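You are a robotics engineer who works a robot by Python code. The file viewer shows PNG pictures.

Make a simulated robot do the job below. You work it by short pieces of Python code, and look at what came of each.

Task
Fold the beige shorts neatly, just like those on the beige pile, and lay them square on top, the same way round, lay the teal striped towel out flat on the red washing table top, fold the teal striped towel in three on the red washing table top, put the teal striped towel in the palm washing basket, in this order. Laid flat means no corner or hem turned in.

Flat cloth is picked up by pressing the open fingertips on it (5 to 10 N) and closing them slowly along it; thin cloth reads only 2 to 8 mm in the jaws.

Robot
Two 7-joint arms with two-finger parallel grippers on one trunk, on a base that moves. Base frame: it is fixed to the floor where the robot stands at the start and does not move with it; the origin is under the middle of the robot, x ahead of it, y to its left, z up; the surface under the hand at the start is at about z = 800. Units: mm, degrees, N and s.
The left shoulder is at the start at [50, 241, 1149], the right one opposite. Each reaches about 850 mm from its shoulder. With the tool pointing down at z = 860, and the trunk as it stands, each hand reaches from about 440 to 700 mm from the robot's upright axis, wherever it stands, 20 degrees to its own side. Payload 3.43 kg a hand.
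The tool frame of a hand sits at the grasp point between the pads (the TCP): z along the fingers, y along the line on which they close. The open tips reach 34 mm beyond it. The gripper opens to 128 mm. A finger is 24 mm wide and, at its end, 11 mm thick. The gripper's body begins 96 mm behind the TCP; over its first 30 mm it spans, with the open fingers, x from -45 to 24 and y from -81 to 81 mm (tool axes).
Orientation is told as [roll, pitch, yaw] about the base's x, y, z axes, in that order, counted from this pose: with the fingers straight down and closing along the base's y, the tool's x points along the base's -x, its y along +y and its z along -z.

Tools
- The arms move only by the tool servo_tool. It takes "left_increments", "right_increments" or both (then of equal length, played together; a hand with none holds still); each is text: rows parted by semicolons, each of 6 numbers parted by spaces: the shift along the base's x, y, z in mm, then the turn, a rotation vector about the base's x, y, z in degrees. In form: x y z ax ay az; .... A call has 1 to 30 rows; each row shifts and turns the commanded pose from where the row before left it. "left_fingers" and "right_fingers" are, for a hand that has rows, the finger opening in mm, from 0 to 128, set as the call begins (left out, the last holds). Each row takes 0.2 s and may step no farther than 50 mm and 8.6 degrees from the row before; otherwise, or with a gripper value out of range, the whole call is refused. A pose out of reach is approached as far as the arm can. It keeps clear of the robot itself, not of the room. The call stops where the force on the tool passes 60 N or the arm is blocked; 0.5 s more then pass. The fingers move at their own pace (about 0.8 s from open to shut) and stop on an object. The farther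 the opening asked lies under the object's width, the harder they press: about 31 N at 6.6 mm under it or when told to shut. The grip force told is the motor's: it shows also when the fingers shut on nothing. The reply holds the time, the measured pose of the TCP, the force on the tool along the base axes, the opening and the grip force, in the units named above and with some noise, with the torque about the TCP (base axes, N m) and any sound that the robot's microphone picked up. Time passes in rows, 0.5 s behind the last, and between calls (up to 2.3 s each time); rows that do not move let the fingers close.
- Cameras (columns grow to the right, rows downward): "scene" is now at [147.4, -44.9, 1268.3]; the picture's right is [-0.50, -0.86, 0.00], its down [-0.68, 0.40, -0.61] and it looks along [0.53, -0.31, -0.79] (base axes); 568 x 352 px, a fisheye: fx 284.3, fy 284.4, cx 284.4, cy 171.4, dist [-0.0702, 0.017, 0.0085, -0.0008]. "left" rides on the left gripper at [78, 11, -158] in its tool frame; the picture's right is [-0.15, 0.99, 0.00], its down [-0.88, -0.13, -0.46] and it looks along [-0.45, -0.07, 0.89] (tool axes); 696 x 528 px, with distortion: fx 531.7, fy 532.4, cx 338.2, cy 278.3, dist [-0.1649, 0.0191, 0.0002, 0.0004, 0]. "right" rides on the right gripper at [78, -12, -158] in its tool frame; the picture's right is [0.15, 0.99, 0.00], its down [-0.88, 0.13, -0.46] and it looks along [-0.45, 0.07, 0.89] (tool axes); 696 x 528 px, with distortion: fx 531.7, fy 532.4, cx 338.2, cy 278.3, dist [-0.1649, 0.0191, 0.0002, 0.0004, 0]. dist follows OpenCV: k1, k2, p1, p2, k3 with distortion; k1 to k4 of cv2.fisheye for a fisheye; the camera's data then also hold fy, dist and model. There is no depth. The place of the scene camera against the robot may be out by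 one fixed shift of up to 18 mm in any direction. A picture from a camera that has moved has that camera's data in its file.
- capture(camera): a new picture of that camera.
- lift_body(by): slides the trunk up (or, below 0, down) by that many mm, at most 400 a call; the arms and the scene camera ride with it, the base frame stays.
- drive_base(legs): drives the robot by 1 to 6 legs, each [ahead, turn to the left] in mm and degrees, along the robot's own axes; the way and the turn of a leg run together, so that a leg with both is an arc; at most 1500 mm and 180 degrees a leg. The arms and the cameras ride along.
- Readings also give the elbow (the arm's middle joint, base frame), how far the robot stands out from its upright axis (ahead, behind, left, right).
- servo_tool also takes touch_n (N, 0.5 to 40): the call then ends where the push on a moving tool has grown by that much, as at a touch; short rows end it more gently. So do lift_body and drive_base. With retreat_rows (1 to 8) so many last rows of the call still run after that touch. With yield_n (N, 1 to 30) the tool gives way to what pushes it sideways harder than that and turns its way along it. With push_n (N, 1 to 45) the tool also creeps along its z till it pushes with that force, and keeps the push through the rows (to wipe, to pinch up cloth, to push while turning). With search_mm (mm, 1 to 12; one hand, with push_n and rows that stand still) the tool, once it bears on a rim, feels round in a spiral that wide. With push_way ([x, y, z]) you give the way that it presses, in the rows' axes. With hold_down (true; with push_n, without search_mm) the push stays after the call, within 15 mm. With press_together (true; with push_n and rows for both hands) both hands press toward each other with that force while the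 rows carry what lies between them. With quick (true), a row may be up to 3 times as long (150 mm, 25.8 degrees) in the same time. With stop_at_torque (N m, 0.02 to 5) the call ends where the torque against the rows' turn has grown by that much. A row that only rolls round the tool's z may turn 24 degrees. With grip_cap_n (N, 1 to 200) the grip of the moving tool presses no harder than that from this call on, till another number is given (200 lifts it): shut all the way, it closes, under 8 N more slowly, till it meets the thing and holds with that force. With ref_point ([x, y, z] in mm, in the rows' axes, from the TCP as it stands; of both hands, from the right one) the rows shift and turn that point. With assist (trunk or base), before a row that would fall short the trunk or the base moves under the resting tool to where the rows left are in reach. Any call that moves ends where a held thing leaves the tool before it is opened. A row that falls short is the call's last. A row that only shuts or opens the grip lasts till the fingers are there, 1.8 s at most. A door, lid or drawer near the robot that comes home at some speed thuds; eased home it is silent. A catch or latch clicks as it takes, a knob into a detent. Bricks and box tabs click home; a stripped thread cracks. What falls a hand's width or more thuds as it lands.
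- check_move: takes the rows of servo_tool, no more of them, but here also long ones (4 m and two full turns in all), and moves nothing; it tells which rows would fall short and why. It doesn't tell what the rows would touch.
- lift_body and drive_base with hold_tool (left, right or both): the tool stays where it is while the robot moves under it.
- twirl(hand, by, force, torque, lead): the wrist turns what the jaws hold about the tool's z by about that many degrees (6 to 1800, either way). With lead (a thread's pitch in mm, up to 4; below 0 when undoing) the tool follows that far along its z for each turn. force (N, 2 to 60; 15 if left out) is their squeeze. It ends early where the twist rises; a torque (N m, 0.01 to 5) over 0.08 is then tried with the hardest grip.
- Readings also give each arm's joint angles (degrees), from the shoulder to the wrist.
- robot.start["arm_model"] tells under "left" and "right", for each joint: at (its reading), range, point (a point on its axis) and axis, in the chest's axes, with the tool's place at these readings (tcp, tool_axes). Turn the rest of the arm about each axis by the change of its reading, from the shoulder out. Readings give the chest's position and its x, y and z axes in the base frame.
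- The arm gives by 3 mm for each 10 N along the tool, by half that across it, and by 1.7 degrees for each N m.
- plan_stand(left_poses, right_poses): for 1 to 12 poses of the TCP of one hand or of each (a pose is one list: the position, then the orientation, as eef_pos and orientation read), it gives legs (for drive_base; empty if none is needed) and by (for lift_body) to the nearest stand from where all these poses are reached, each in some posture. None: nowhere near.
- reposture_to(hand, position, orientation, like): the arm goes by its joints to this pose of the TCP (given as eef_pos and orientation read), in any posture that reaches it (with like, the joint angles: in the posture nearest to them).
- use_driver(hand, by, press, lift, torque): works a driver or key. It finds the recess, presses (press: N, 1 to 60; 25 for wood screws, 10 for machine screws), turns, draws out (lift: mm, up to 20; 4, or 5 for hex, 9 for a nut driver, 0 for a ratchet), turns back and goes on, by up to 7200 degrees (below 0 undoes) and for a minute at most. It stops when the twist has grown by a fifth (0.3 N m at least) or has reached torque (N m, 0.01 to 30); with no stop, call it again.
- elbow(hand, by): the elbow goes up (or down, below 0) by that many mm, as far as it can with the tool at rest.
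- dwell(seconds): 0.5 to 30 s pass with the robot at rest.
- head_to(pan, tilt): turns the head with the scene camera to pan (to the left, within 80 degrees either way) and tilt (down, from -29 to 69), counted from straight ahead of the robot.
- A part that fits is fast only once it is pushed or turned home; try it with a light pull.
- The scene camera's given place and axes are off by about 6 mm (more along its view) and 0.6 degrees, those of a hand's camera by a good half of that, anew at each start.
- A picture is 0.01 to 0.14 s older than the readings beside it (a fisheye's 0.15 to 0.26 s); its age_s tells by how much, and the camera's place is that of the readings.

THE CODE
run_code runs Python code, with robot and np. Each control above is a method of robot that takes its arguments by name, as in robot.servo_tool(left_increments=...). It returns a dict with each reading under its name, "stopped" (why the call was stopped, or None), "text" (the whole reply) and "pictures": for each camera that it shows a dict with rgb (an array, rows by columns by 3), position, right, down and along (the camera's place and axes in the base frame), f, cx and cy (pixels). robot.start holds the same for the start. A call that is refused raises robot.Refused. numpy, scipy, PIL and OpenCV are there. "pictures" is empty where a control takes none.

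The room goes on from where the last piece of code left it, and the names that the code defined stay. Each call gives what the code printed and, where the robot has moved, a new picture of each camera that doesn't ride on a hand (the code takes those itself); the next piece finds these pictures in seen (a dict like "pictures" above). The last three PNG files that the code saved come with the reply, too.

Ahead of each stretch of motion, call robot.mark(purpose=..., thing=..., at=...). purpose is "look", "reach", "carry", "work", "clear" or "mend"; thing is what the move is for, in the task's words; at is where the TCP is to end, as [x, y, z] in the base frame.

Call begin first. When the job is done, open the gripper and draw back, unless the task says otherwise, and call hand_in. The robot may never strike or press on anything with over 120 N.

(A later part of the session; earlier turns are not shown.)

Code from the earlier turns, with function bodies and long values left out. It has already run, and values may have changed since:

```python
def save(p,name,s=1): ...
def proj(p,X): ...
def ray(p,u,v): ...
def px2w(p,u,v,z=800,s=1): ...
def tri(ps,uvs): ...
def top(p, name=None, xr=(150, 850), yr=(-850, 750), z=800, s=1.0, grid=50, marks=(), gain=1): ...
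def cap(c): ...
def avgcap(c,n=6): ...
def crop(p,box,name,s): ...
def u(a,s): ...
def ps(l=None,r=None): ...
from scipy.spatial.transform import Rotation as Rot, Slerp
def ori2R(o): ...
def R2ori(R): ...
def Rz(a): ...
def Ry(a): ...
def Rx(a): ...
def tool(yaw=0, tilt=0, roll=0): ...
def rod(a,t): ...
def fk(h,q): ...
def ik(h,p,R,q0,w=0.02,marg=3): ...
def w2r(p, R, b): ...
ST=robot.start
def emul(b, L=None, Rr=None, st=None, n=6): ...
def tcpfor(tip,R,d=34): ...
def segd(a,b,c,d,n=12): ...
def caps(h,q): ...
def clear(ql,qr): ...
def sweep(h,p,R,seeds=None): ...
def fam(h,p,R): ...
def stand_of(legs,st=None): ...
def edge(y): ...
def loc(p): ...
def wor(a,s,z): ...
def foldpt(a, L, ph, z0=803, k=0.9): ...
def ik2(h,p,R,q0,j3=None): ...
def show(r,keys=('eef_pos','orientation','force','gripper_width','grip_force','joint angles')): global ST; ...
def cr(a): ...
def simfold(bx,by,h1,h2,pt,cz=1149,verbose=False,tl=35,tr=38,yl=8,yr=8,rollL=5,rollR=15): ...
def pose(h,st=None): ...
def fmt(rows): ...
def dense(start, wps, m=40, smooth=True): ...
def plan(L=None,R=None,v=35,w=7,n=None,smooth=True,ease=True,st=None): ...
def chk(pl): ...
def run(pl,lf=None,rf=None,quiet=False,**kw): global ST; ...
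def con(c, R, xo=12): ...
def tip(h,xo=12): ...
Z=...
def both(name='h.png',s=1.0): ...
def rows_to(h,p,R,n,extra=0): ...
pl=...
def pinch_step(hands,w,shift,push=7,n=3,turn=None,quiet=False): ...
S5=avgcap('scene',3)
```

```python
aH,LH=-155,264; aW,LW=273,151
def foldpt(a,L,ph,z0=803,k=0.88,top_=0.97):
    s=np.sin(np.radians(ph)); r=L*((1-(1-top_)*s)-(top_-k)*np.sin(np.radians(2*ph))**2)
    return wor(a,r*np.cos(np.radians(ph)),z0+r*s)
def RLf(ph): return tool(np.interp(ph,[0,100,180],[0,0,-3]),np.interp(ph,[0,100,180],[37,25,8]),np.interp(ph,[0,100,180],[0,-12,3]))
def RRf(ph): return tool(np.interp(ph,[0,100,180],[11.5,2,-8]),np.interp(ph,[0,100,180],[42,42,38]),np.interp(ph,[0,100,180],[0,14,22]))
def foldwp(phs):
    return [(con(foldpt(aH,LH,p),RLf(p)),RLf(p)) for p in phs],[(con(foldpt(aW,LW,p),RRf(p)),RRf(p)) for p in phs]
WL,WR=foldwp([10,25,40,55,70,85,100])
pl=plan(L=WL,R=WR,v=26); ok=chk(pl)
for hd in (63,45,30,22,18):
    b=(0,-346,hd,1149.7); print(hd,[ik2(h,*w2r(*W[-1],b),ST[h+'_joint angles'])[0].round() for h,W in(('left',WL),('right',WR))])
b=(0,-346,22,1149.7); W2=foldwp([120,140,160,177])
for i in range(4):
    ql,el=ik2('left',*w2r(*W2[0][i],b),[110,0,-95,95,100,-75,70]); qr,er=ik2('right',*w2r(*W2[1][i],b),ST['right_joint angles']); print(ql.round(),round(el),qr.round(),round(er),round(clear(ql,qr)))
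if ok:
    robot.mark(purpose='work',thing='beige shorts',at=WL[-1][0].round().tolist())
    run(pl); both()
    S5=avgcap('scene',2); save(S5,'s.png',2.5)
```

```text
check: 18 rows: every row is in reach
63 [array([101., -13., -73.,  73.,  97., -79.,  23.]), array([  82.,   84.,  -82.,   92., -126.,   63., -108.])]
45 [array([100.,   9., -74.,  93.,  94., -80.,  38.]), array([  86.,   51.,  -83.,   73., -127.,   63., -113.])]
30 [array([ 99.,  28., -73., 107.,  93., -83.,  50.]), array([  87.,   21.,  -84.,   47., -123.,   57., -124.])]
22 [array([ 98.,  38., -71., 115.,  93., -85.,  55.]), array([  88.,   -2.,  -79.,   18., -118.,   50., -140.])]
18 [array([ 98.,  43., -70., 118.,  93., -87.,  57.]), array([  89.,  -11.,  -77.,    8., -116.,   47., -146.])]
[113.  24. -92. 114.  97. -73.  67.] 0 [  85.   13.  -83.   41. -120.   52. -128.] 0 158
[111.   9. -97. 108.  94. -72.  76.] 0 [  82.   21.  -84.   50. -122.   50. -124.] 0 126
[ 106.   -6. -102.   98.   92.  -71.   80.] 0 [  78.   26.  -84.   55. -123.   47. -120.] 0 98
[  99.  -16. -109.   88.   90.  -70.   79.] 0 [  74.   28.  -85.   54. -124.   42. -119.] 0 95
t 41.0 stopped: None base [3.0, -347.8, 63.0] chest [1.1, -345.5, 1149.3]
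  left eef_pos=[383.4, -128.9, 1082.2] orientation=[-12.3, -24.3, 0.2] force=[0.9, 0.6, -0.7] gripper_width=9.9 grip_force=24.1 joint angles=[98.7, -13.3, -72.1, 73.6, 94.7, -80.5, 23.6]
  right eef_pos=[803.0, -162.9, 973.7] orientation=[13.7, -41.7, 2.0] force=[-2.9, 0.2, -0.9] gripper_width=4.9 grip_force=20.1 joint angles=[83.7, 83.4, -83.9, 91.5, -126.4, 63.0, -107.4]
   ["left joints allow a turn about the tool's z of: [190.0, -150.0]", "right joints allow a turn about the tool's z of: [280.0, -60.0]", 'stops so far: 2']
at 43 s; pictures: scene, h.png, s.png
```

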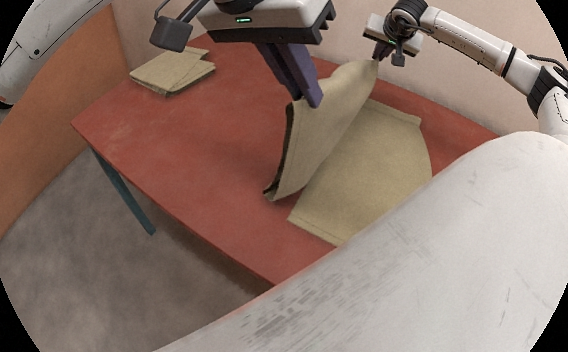

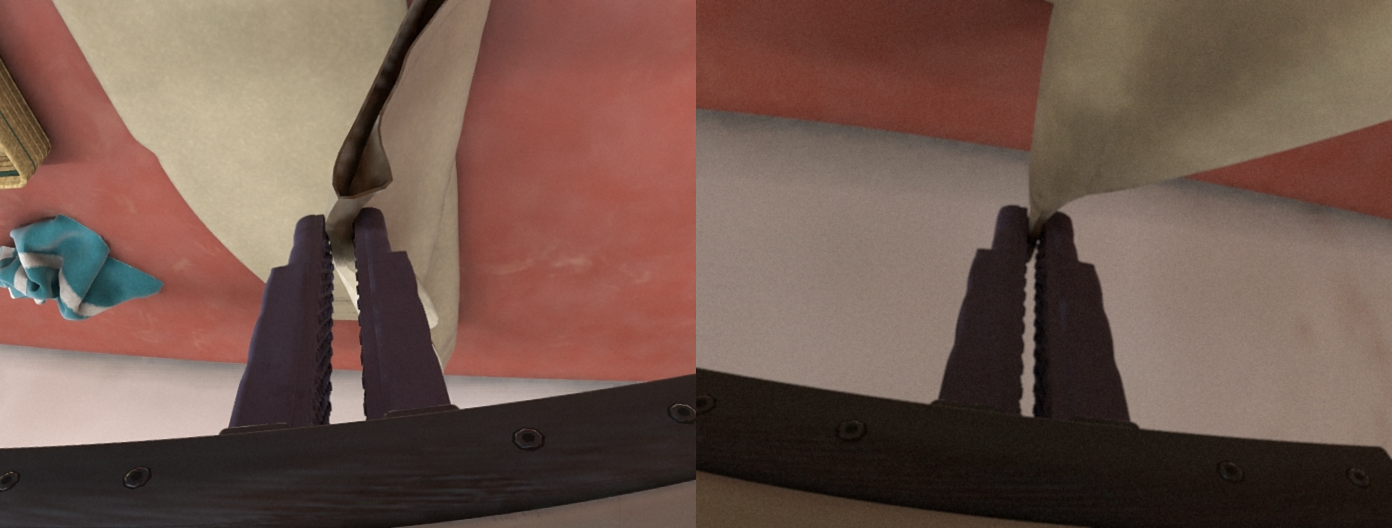

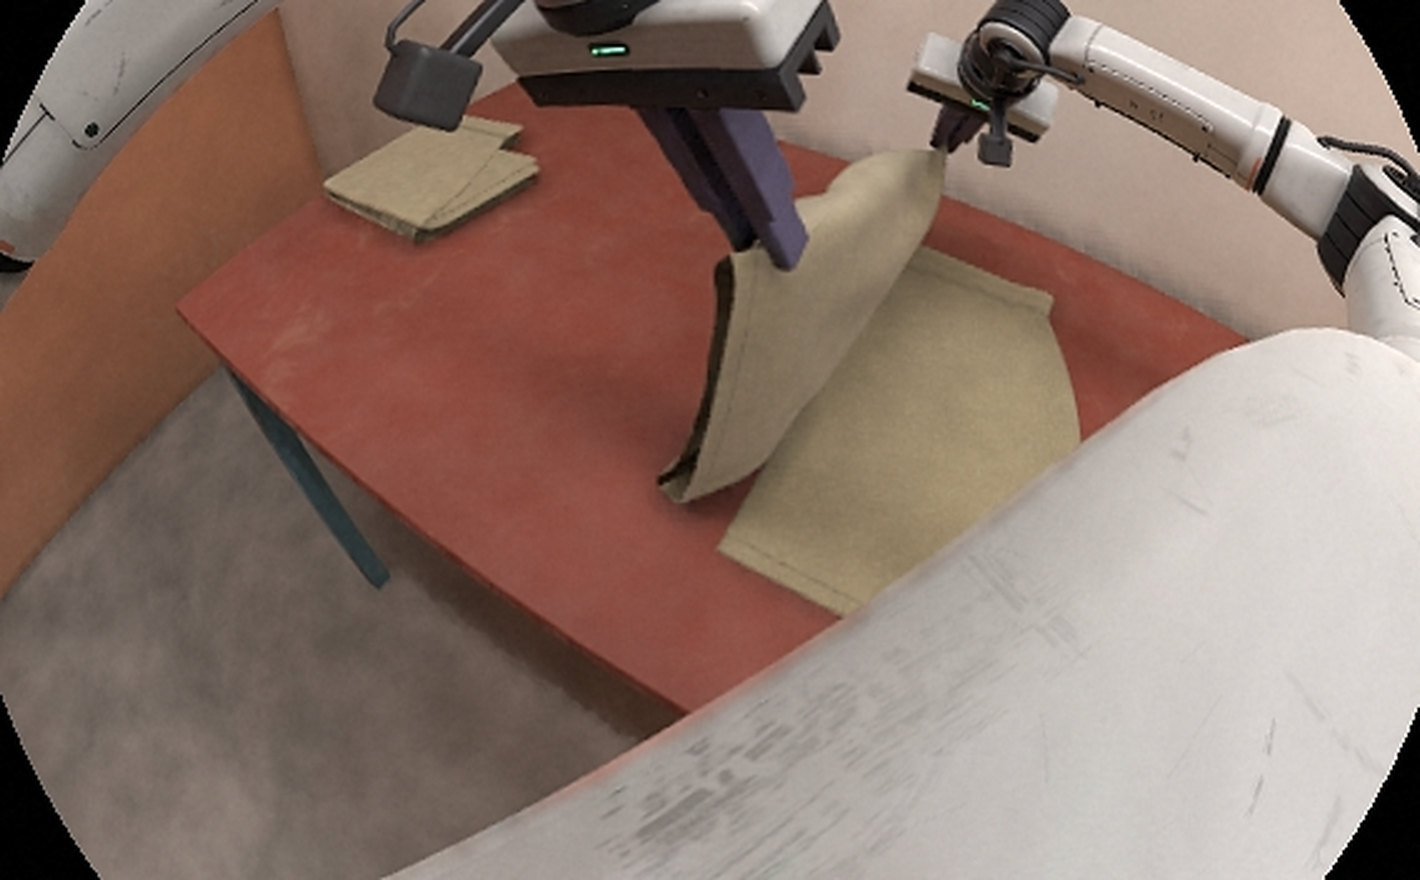

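```python
robot.mark(purpose='work',thing='beige shorts',at=pose('left')[0].round().tolist())
r=robot.drive_base(legs=[[0,-39]],hold_tool='both'); show(r); print(r['left_elbow'],r['right_elbow'])
WL,WR=foldwp([115,130,145,160])
pl=plan(L=WL,R=WR,v=24); ok=chk(pl)
WL2,WR2=foldwp([115,130,145,160,176]); chk(plan(L=WL2,R=WR2,v=24))
S5=avgcap('scene',2); save(S5,'s.png',2.5);top(S5,'t0.png',s=1.4,yr=(-500,400),xr=(200,950))
```

```text
t 49.0 stopped: None base [1.7, -341.1, 24.0] chest [1.1, -345.5, 1148.7]
  left eef_pos=[382.5, -126.5, 1082.9] orientation=[-12.1, -24.3, 0.2] force=[1.5, 2.5, -0.7] gripper_width=9.9 grip_force=24.3 joint angles=[96.4, 34.7, -69.2, 113.1, 91.8, -86.5, 53.5]
  right eef_pos=[802.5, -159.6, 973.8] orientation=[13.9, -41.7, 2.4] force=[-2.3, -0.4, 0.2] gripper_width=4.9 grip_force=20.5 joint angles=[87.9, 5.5, -82.9, 28.4, -117.8, 52.3, -134.1]
   ['stops so far: 2']
[122.0, 149.0, 1185.0] [432.0, -428.0, 1140.0]
check: 12 rows: every row is in reach
check: 15 rows: every row is in reach
at 50 s; pictures: scene, s.png, t0.png
```

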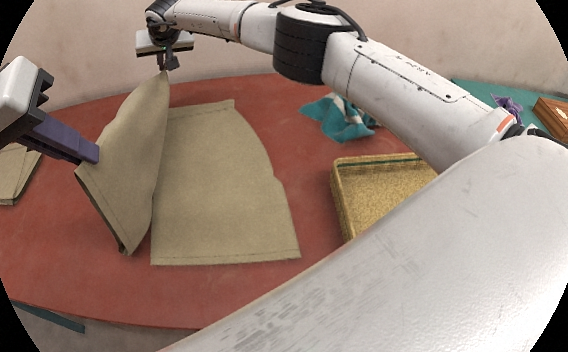

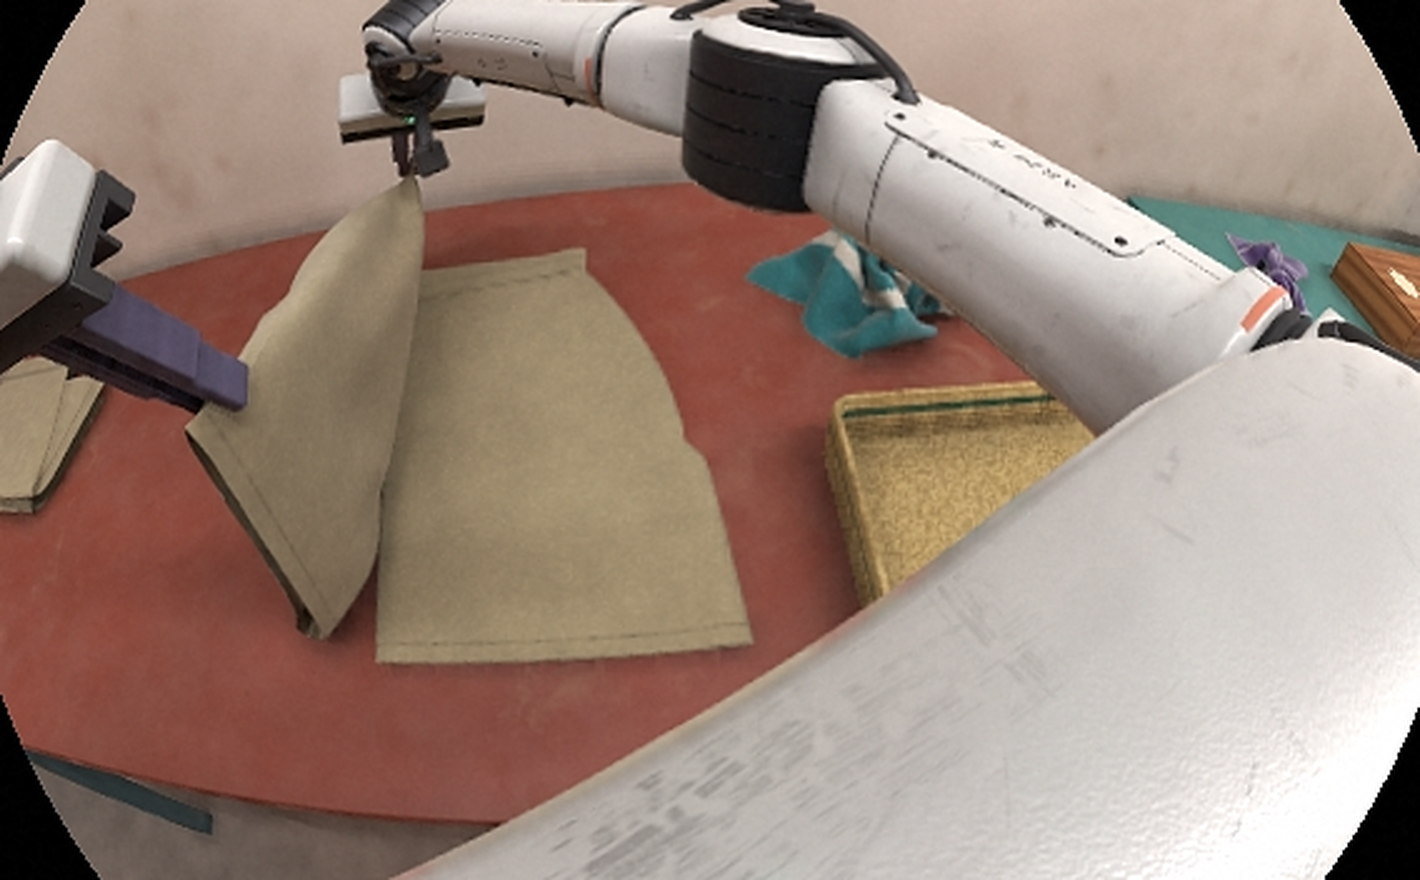

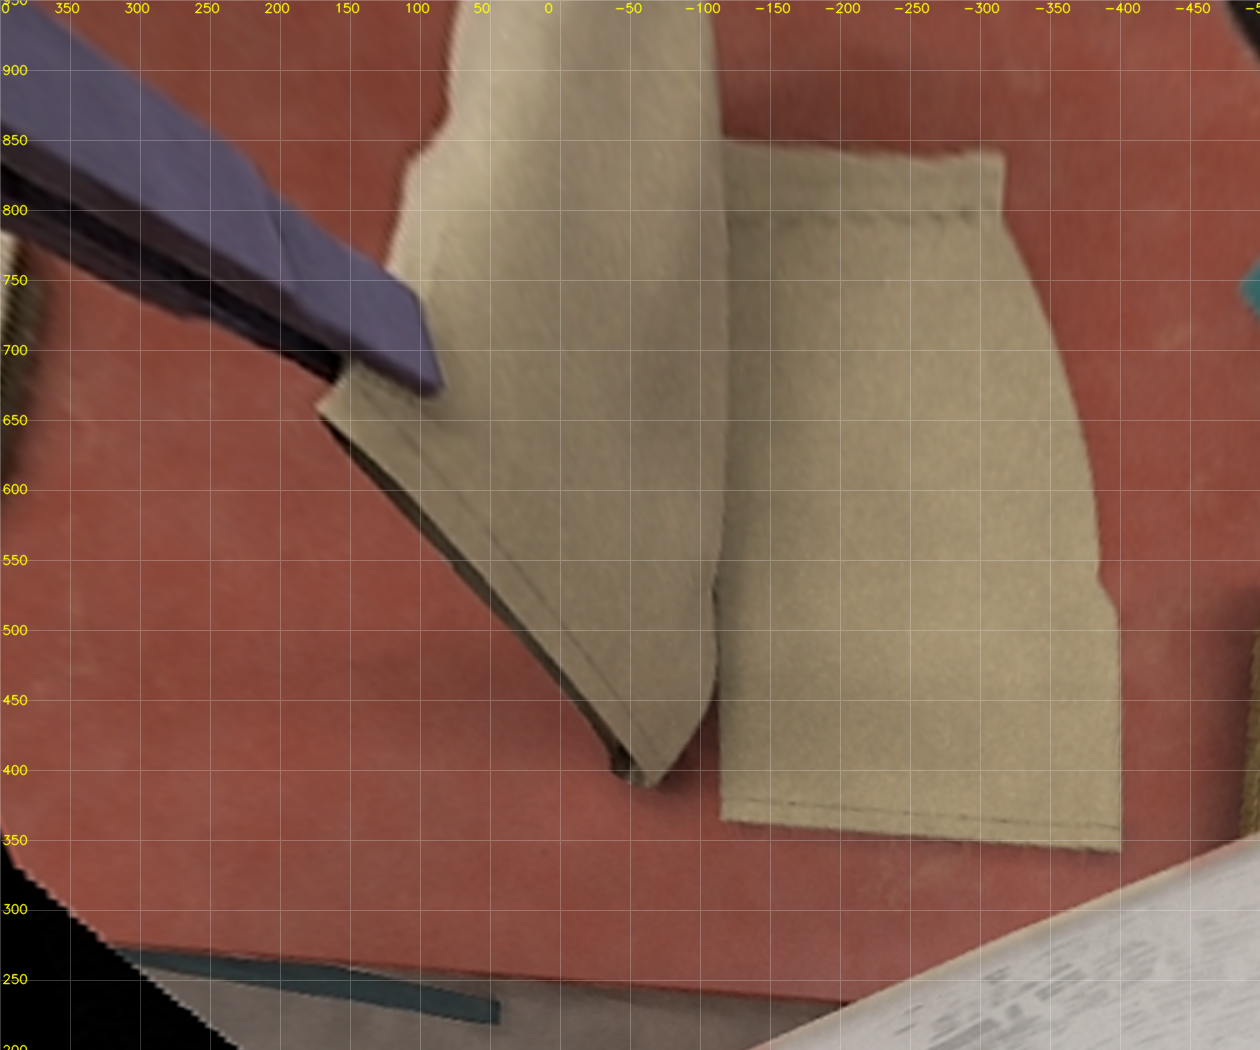

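```python
def foldpt(a,L,ph,z0=803,k=0.93,top_=0.97):
    s=np.sin(np.radians(ph)); r=L*((1-(1-top_)*s)-(top_-k)*np.sin(np.radians(2*ph))**2)
    return wor(a,r*np.cos(np.radians(ph)),z0+r*s)
WL,_=foldwp([115,130,145,158,168]); _,WR=foldwp([115,130,143,155,164])
pl=plan(L=WL,R=WR,v=24)
robot.mark(purpose='work',thing='beige shorts',at=WL[-1][0].round().tolist())
if chk(pl): run(pl)
Lq,Rq=both(); print(tip('left'),tip('right'),loc(tip('left')),loc(tip('right')))
S5=avgcap('scene',2); save(S5,'s.png',2.5);top(S5,'t0.png',s=1.6,yr=(-500,100),xr=(250,900))
```

```text
check: 14 rows: every row is in reach
t 53.3 stopped: None base [1.7, -341.1, 24.0] chest [1.0, -345.5, 1148.2]
  left eef_pos=[374.7, -346.0, 892.8] orientation=[0.6, -10.9, -2.6] force=[0.5, -0.3, -0.1] gripper_width=9.9 grip_force=24.6 joint angles=[88.7, -11.3, -93.2, 92.0, 77.8, -85.3, 77.5]
  right eef_pos=[792.8, -281.0, 876.5] orientation=[20.4, -38.7, -5.9] force=[-3.3, -0.1, -0.6] gripper_width=4.9 grip_force=20.8 joint angles=[77.3, 32.1, -85.3, 60.2, -124.2, 46.2, -117.1]
   ["left joints allow a turn about the tool's z of: [250.0, -100.0]", "right joints allow a turn about the tool's z of: [320.0, -60.0]", 'stops so far: 2']
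[ 369.4 -345.4  857.1] [ 804.5 -270.3  844.1] [-154.42400569 -254.52062091] [ 272.67102176 -142.53018591]
at 54 s; pictures: scene, h.png, s.png, t0.png
```

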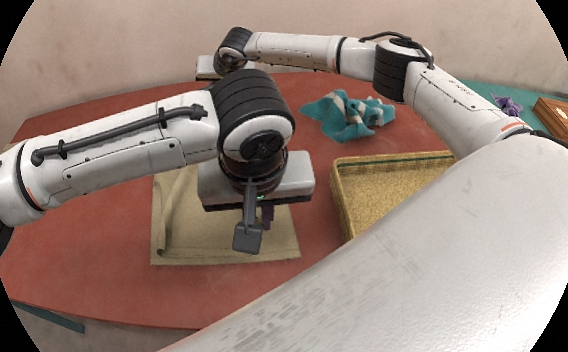

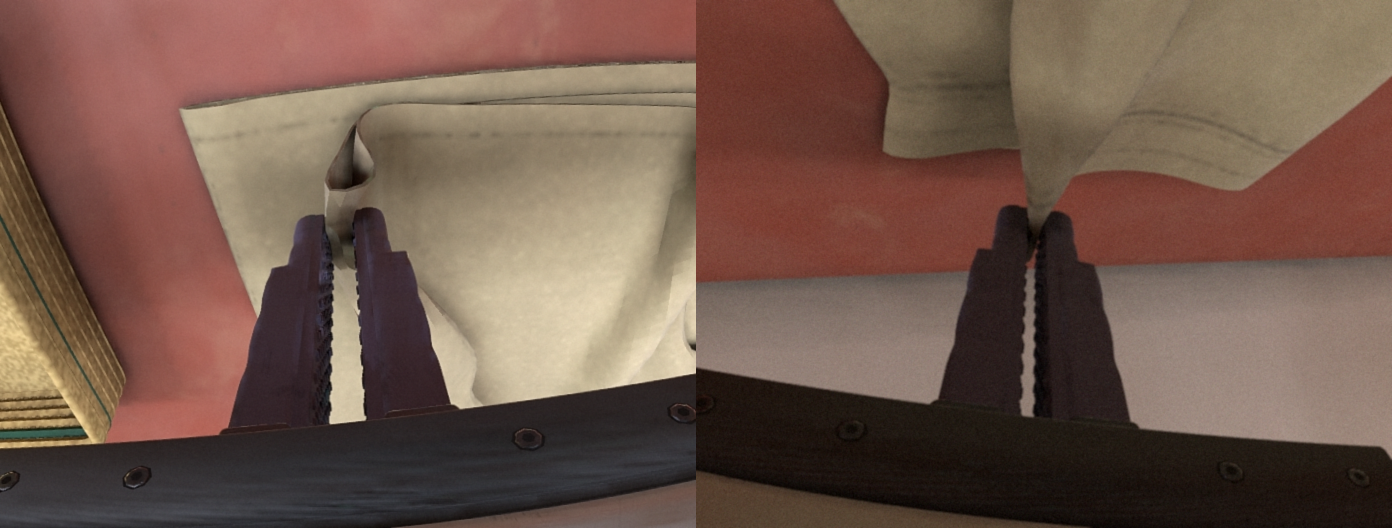

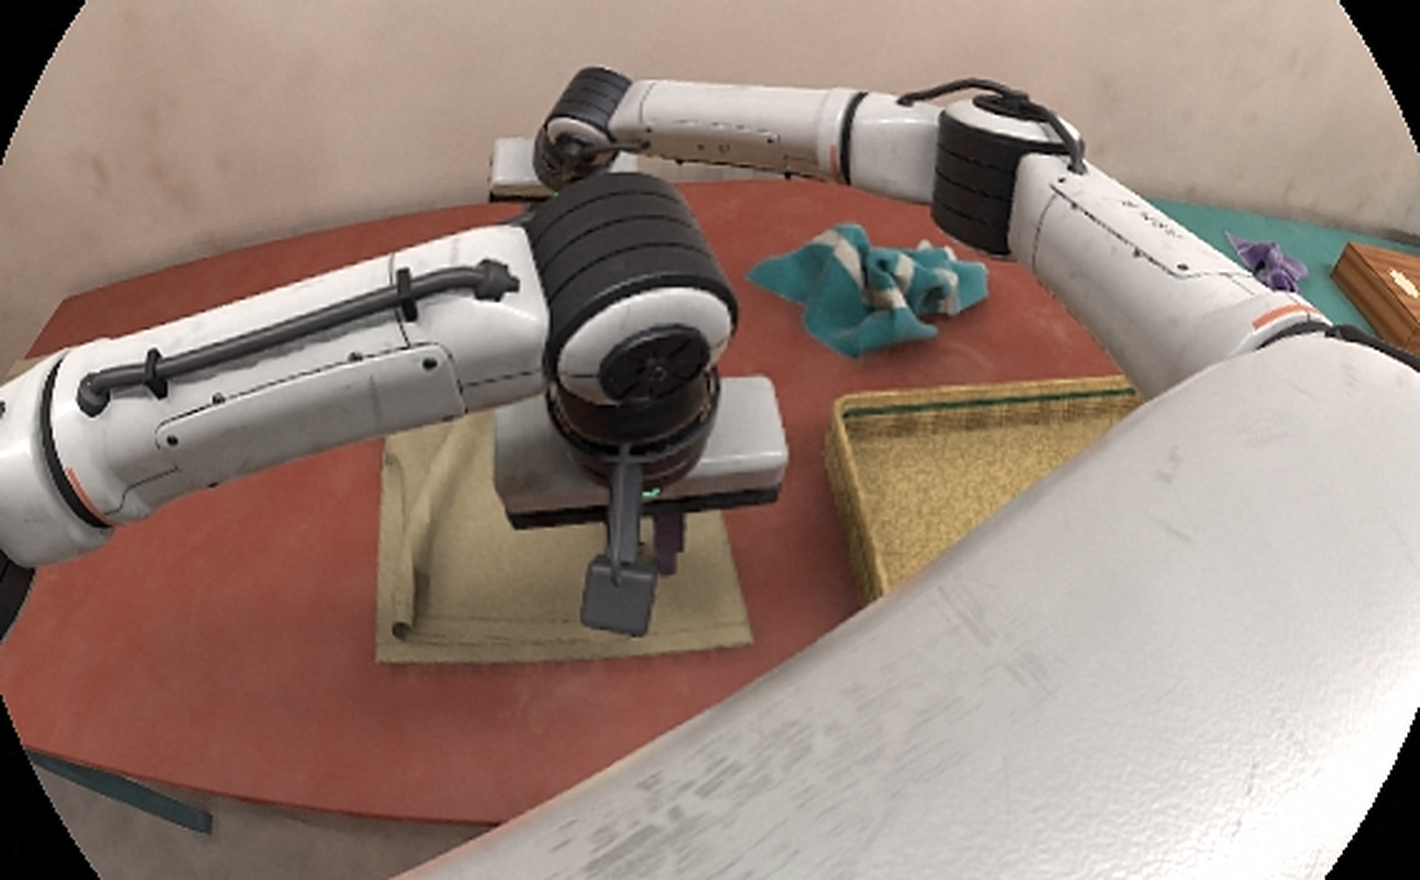

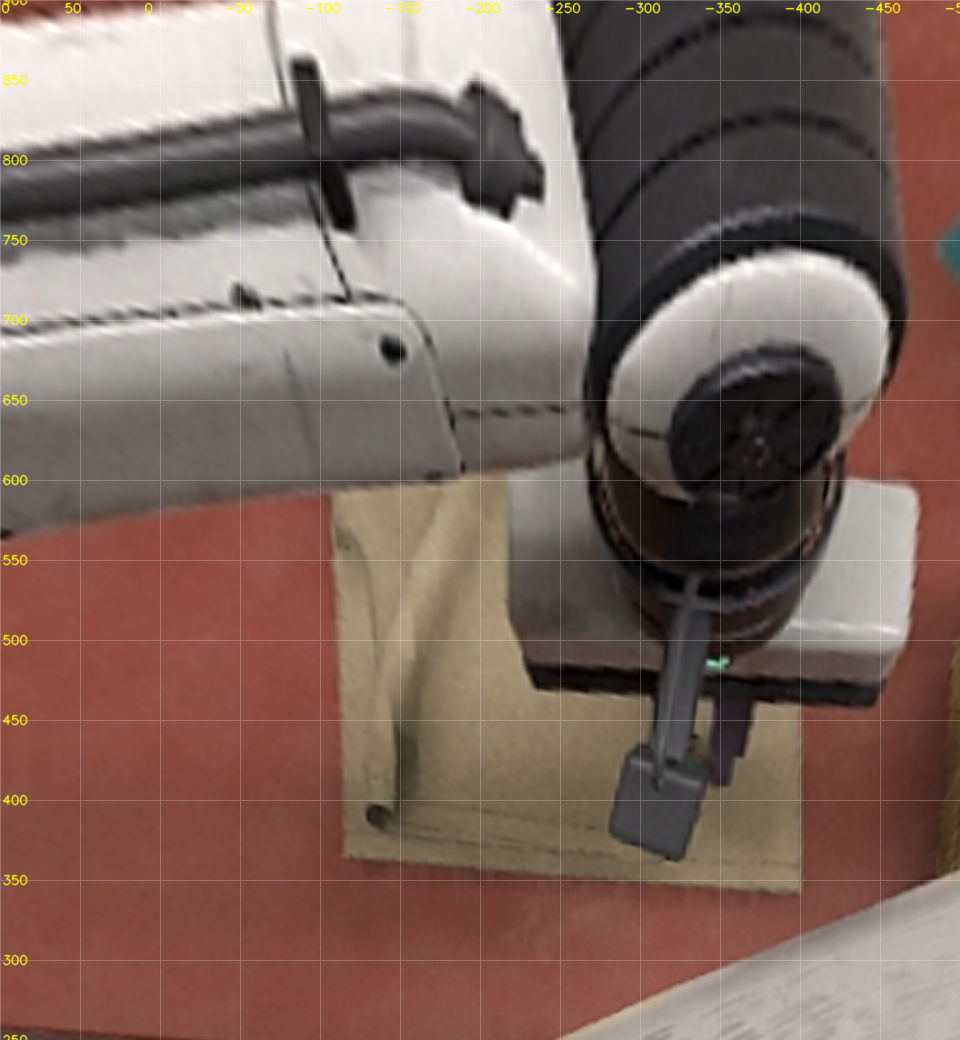

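```python
S5=avgcap('scene',10); crop(S5,(135,150,235,275),'c.png',8)
Lq=avgcap('left',3); Rq=avgcap('right',3)
top(Lq,'t0.png',s=3,yr=(-450,-100),xr=(300,620),z=805); top(Rq,'t1.png',s=3,yr=(-400,-80),xr=(680,900),z=805)
```

```text
at 54 s; pictures: c.png, t0.png, t1.png
```

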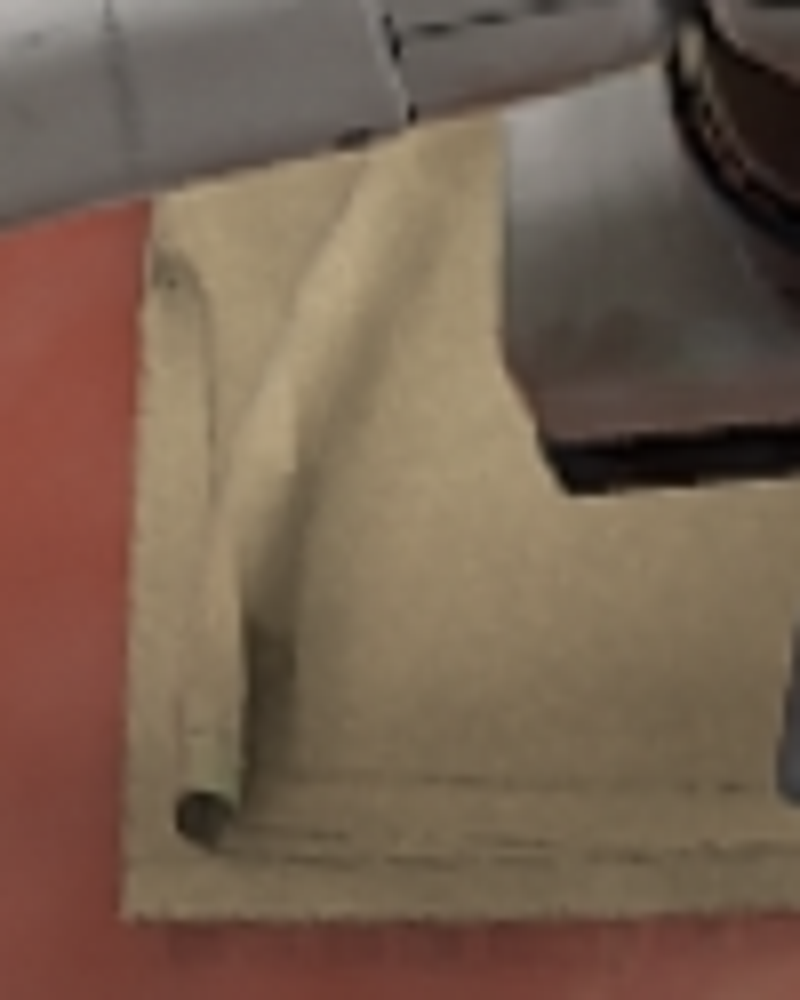

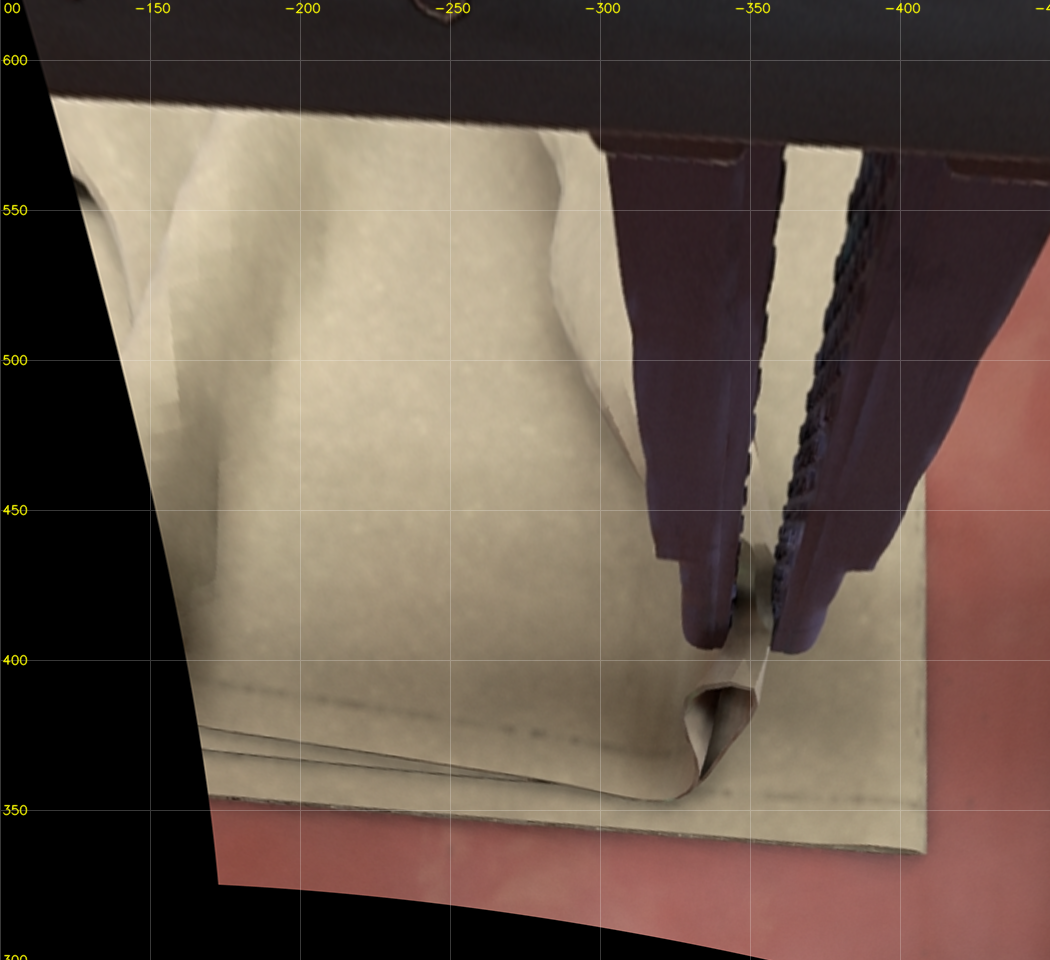

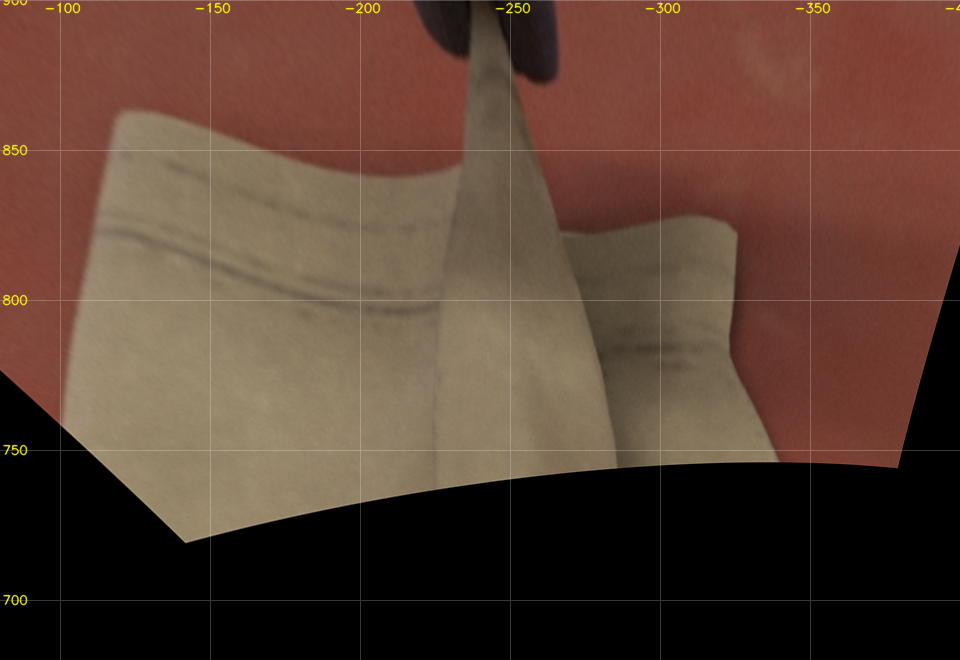

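```python
RL=tool(-3,10,5); RR=tool(-8,38,28)
WL=[(con(wor(-160,-300,836),RL),RL)]; WR=[(con(wor(274,-178,826),RR),RR)]
pl=plan(L=WL,R=WR,v=12); ok=chk(pl)
if not ok:
    RL=tool(-3,10,-2); WL=[(con(wor(-160,-300,836),RL),RL)]; pl=plan(L=WL,R=WR,v=12); ok=chk(pl)
robot.mark(purpose='work',thing='beige shorts',at=WL[-1][0].round().tolist())
if ok:
    run(pl)
    Lq,Rq=both(); print(tip('left'),tip('right'),loc(tip('left')),loc(tip('right')))
    S5=avgcap('scene',6); crop(S5,(135,100,335,275),'c.png',5); top(Lq,'t0.png',s=3,yr=(-480,-100),xr=(300,620),z=805)
```

```text
check: 6 rows: left hand would fall short: row 4, 5, 6 (row 4: the arm would meet the robot's body; short by 9.0 mm and 1.0 degrees; no clear posture reaches the last pose from here; it does with the tool turned by [-15.0, 1.0, -3.0] degrees about the base axes; with assist the robot looks for a place from which the rows are in reach)
check: 6 rows: every row is in reach
t 55.2 stopped: None base [1.7, -341.1, 24.0] chest [1.1, -345.6, 1150.4]
  left eef_pos=[366.1, -390.0, 871.6] orientation=[-1.8, -9.7, -3.1] force=[2.7, 2.6, 1.3] gripper_width=9.9 grip_force=23.7 joint angles=[85.5, -17.3, -95.0, 86.9, 76.8, -82.3, 78.1]
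  right eef_pos=[791.6, -320.6, 857.7] orientation=[27.9, -37.9, -8.0] force=[-2.7, -0.6, 0.2] gripper_width=4.9 grip_force=20.9 joint angles=[72.6, 40.6, -83.6, 64.6, -118.4, 36.6, -123.0]
   ["left joints allow a turn about the tool's z of: [110.0, -90.0]", "right joints allow a turn about the tool's z of: [330.0, -60.0]", 'stops so far: 2']
[ 359.9 -390.7  836.1] [ 802.7 -306.1  826.6] [-160.01989938 -300.46652359] [ 273.93552607 -178.35309797]
at 55 s; pictures: scene, h.png, c.png, t0.png
```

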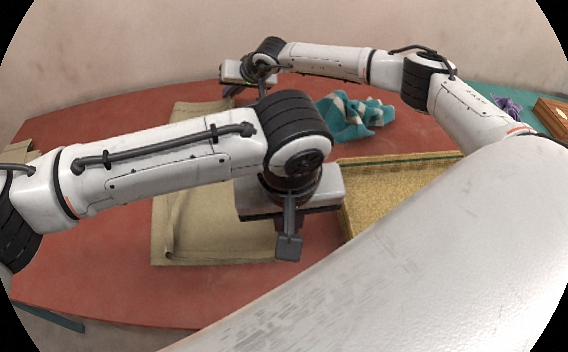

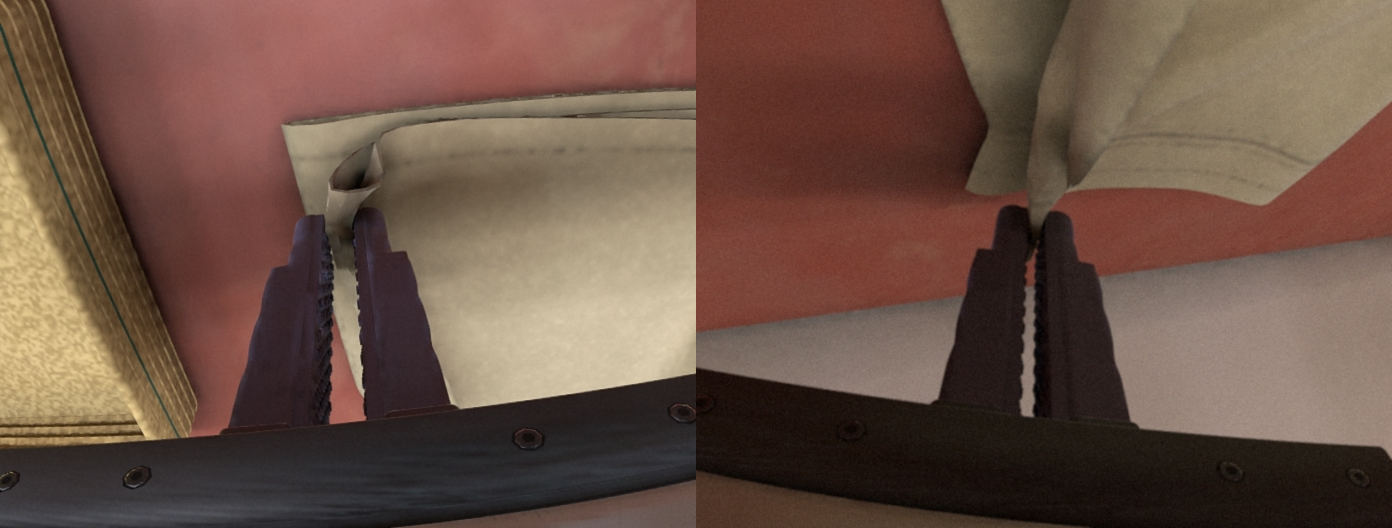

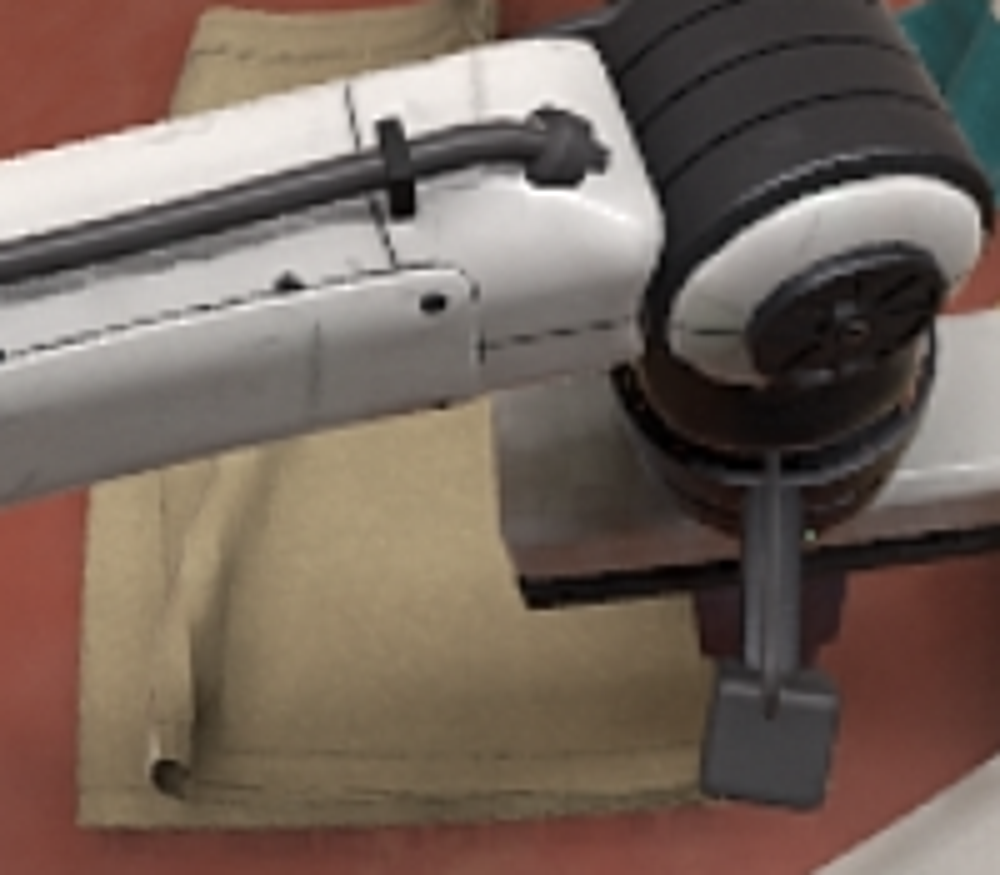

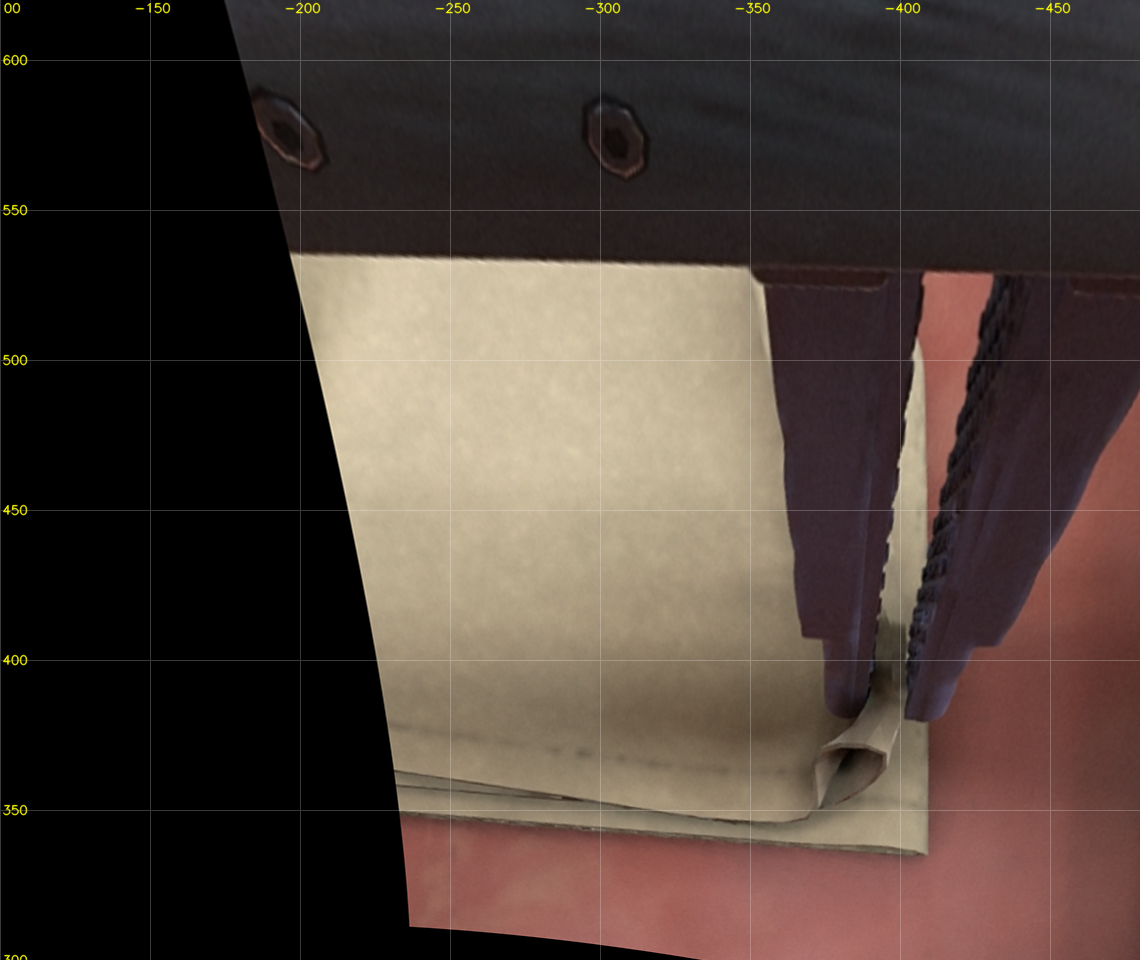

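```python
RL=tool(-3,10,-4); RR=tool(-8,38,30)
WL=[(con(wor(-161,-310,814),RL),RL)]; WR=[(con(wor(274,-186,816),RR),RR)]
pl=plan(L=WL,R=WR,v=10); ok=chk(pl)
robot.mark(purpose='work',thing='beige shorts',at=WL[-1][0].round().tolist())
if ok:
    run(pl); both('h1.png')
    robot.mark(purpose='clear',thing='beige shorts',at=WL[-1][0].round().tolist())
    run({'left':Z(2),'right':Z(2)},lf=30,rf=30)
    Lq,Rq=both(); print(tip('left'),tip('right'),loc(tip('left')),loc(tip('right')))
```

```text
check: 4 rows: every row is in reach
t 56.6 stopped: None base [1.7, -341.1, 24.0] chest [1.0, -345.5, 1150.5]
  left eef_pos=[364.2, -397.4, 849.8] orientation=[-3.8, -10.2, -2.7] force=[1.8, 3.6, 0.7] gripper_width=9.9 grip_force=24.6 joint angles=[82.7, -17.1, -97.0, 87.0, 73.9, -79.0, 79.0]
  right eef_pos=[791.1, -329.2, 846.3] orientation=[30.2, -38.1, -8.0] force=[-4.0, -0.8, 1.0] gripper_width=4.9 grip_force=19.7 joint angles=[70.6, 42.2, -83.3, 64.4, -115.8, 32.5, -126.4]
   ["left joints allow a turn about the tool's z of: [80.0, -90.0]", "right joints allow a turn about the tool's z of: [340.0, -50.0]", 'stops so far: 2']
t 57.9 stopped: None base [1.7, -341.1, 24.0] chest [1.0, -345.6, 1150.4]
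  left eef_pos=[363.8, -397.9, 849.8] orientation=[-4.2, -9.8, -3.1] force=[1.2, 0.9, 0.2] gripper_width=29.9 grip_force=0.1 joint angles=[82.5, -16.9, -96.9, 87.0, 74.3, -78.8, 78.3]
  right eef_pos=[791.2, -329.4, 846.3] orientation=[30.1, -38.1, -8.1] force=[-2.2, -1.8, 0.2] gripper_width=29.9 grip_force=0.0 joint angles=[70.6, 42.2, -83.3, 64.4, -115.9, 32.5, -126.3]
   ["left joints allow a turn about the tool's z of: [80.0, -90.0]", "right joints allow a turn about the tool's z of: [340.0, -50.0]", 'stops so far: 2']
[ 357.6 -400.1  814.3] [ 802.2 -313.7  815.7] [-161.50857449 -310.0286283 ] [ 274.08652204 -185.96803068]
at 58 s; pictures: scene, h1.png, h.png
```

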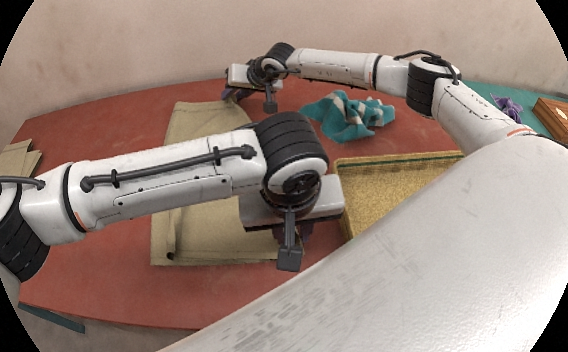

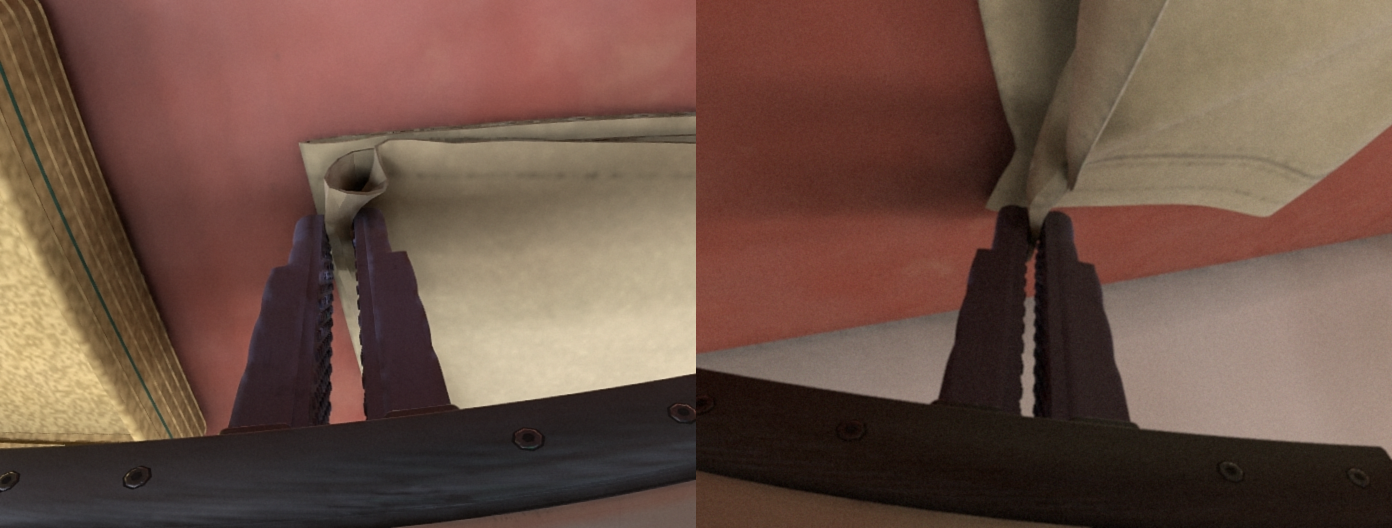

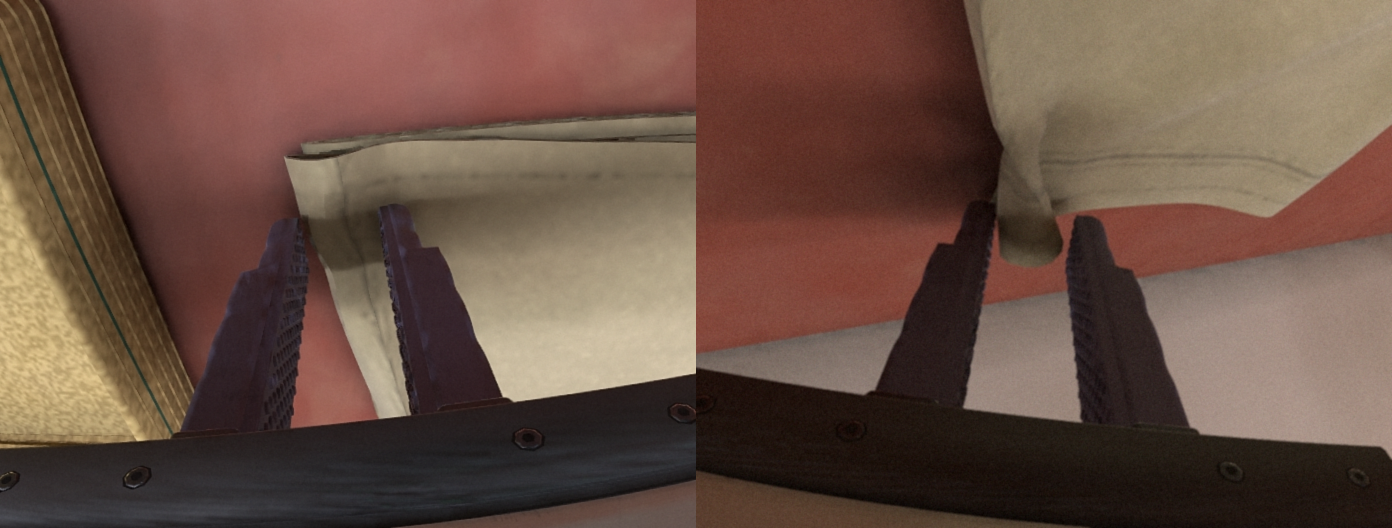

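```python
pl_,Rl_=pose('left'); pr_,Rr_=pose('right')
RL=tool(-35,5,0); RR=tool(-15,25,15)
WL=[(pl_+[0,0,30],Rl_),(np.array([400,-230,960.]),tool(-15,10,0)),(np.array([410,-20,980.]),RL)]
WR=[(pr_-25*Rr_[:,2]+[0,-14,4],Rr_),(np.array([750,-390,930.]),tool(-10,33,22)),(np.array([690,-400,990.]),RR)]
pl=plan(L=WL,R=WR,v=40); ok=chk(pl)
robot.mark(purpose='clear',thing='beige shorts',at=WL[-1][0].round().tolist())
if ok:
    run(pl,lf=50,rf=50)
    Lq,Rq=both()
    S5=avgcap('scene',6); crop(S5,(120,70,340,285),'c.png',5); top(S5,'t0.png',s=1.8,yr=(-500,0),xr=(280,920),z=805)
```

```text
check: 13 rows: every row is in reach
t 61.0 stopped: None base [1.7, -341.1, 24.0] chest [1.1, -345.6, 1149.6]
  left eef_pos=[409.6, -19.9, 979.8] orientation=[0.0, -5.1, -34.7] force=[-2.0, 2.0, -0.7] gripper_width=49.9 grip_force=0.0 joint angles=[92.9, 32.2, -82.3, 90.1, 92.5, -94.1, -0.5]
  right eef_pos=[689.9, -399.6, 989.5] orientation=[15.2, -25.2, -15.0] force=[-1.6, -0.2, -0.3] gripper_width=49.9 grip_force=0.0 joint angles=[88.7, 54.6, -79.9, 92.4, -110.8, 78.0, -106.1]
   ["left joints allow a turn about the tool's z of: [170.0, -170.0]", "right joints allow a turn about the tool's z of: [310.0, -60.0]", 'stops so far: 2']
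at 61 s; pictures: scene, h.png, c.png, t0.png
```

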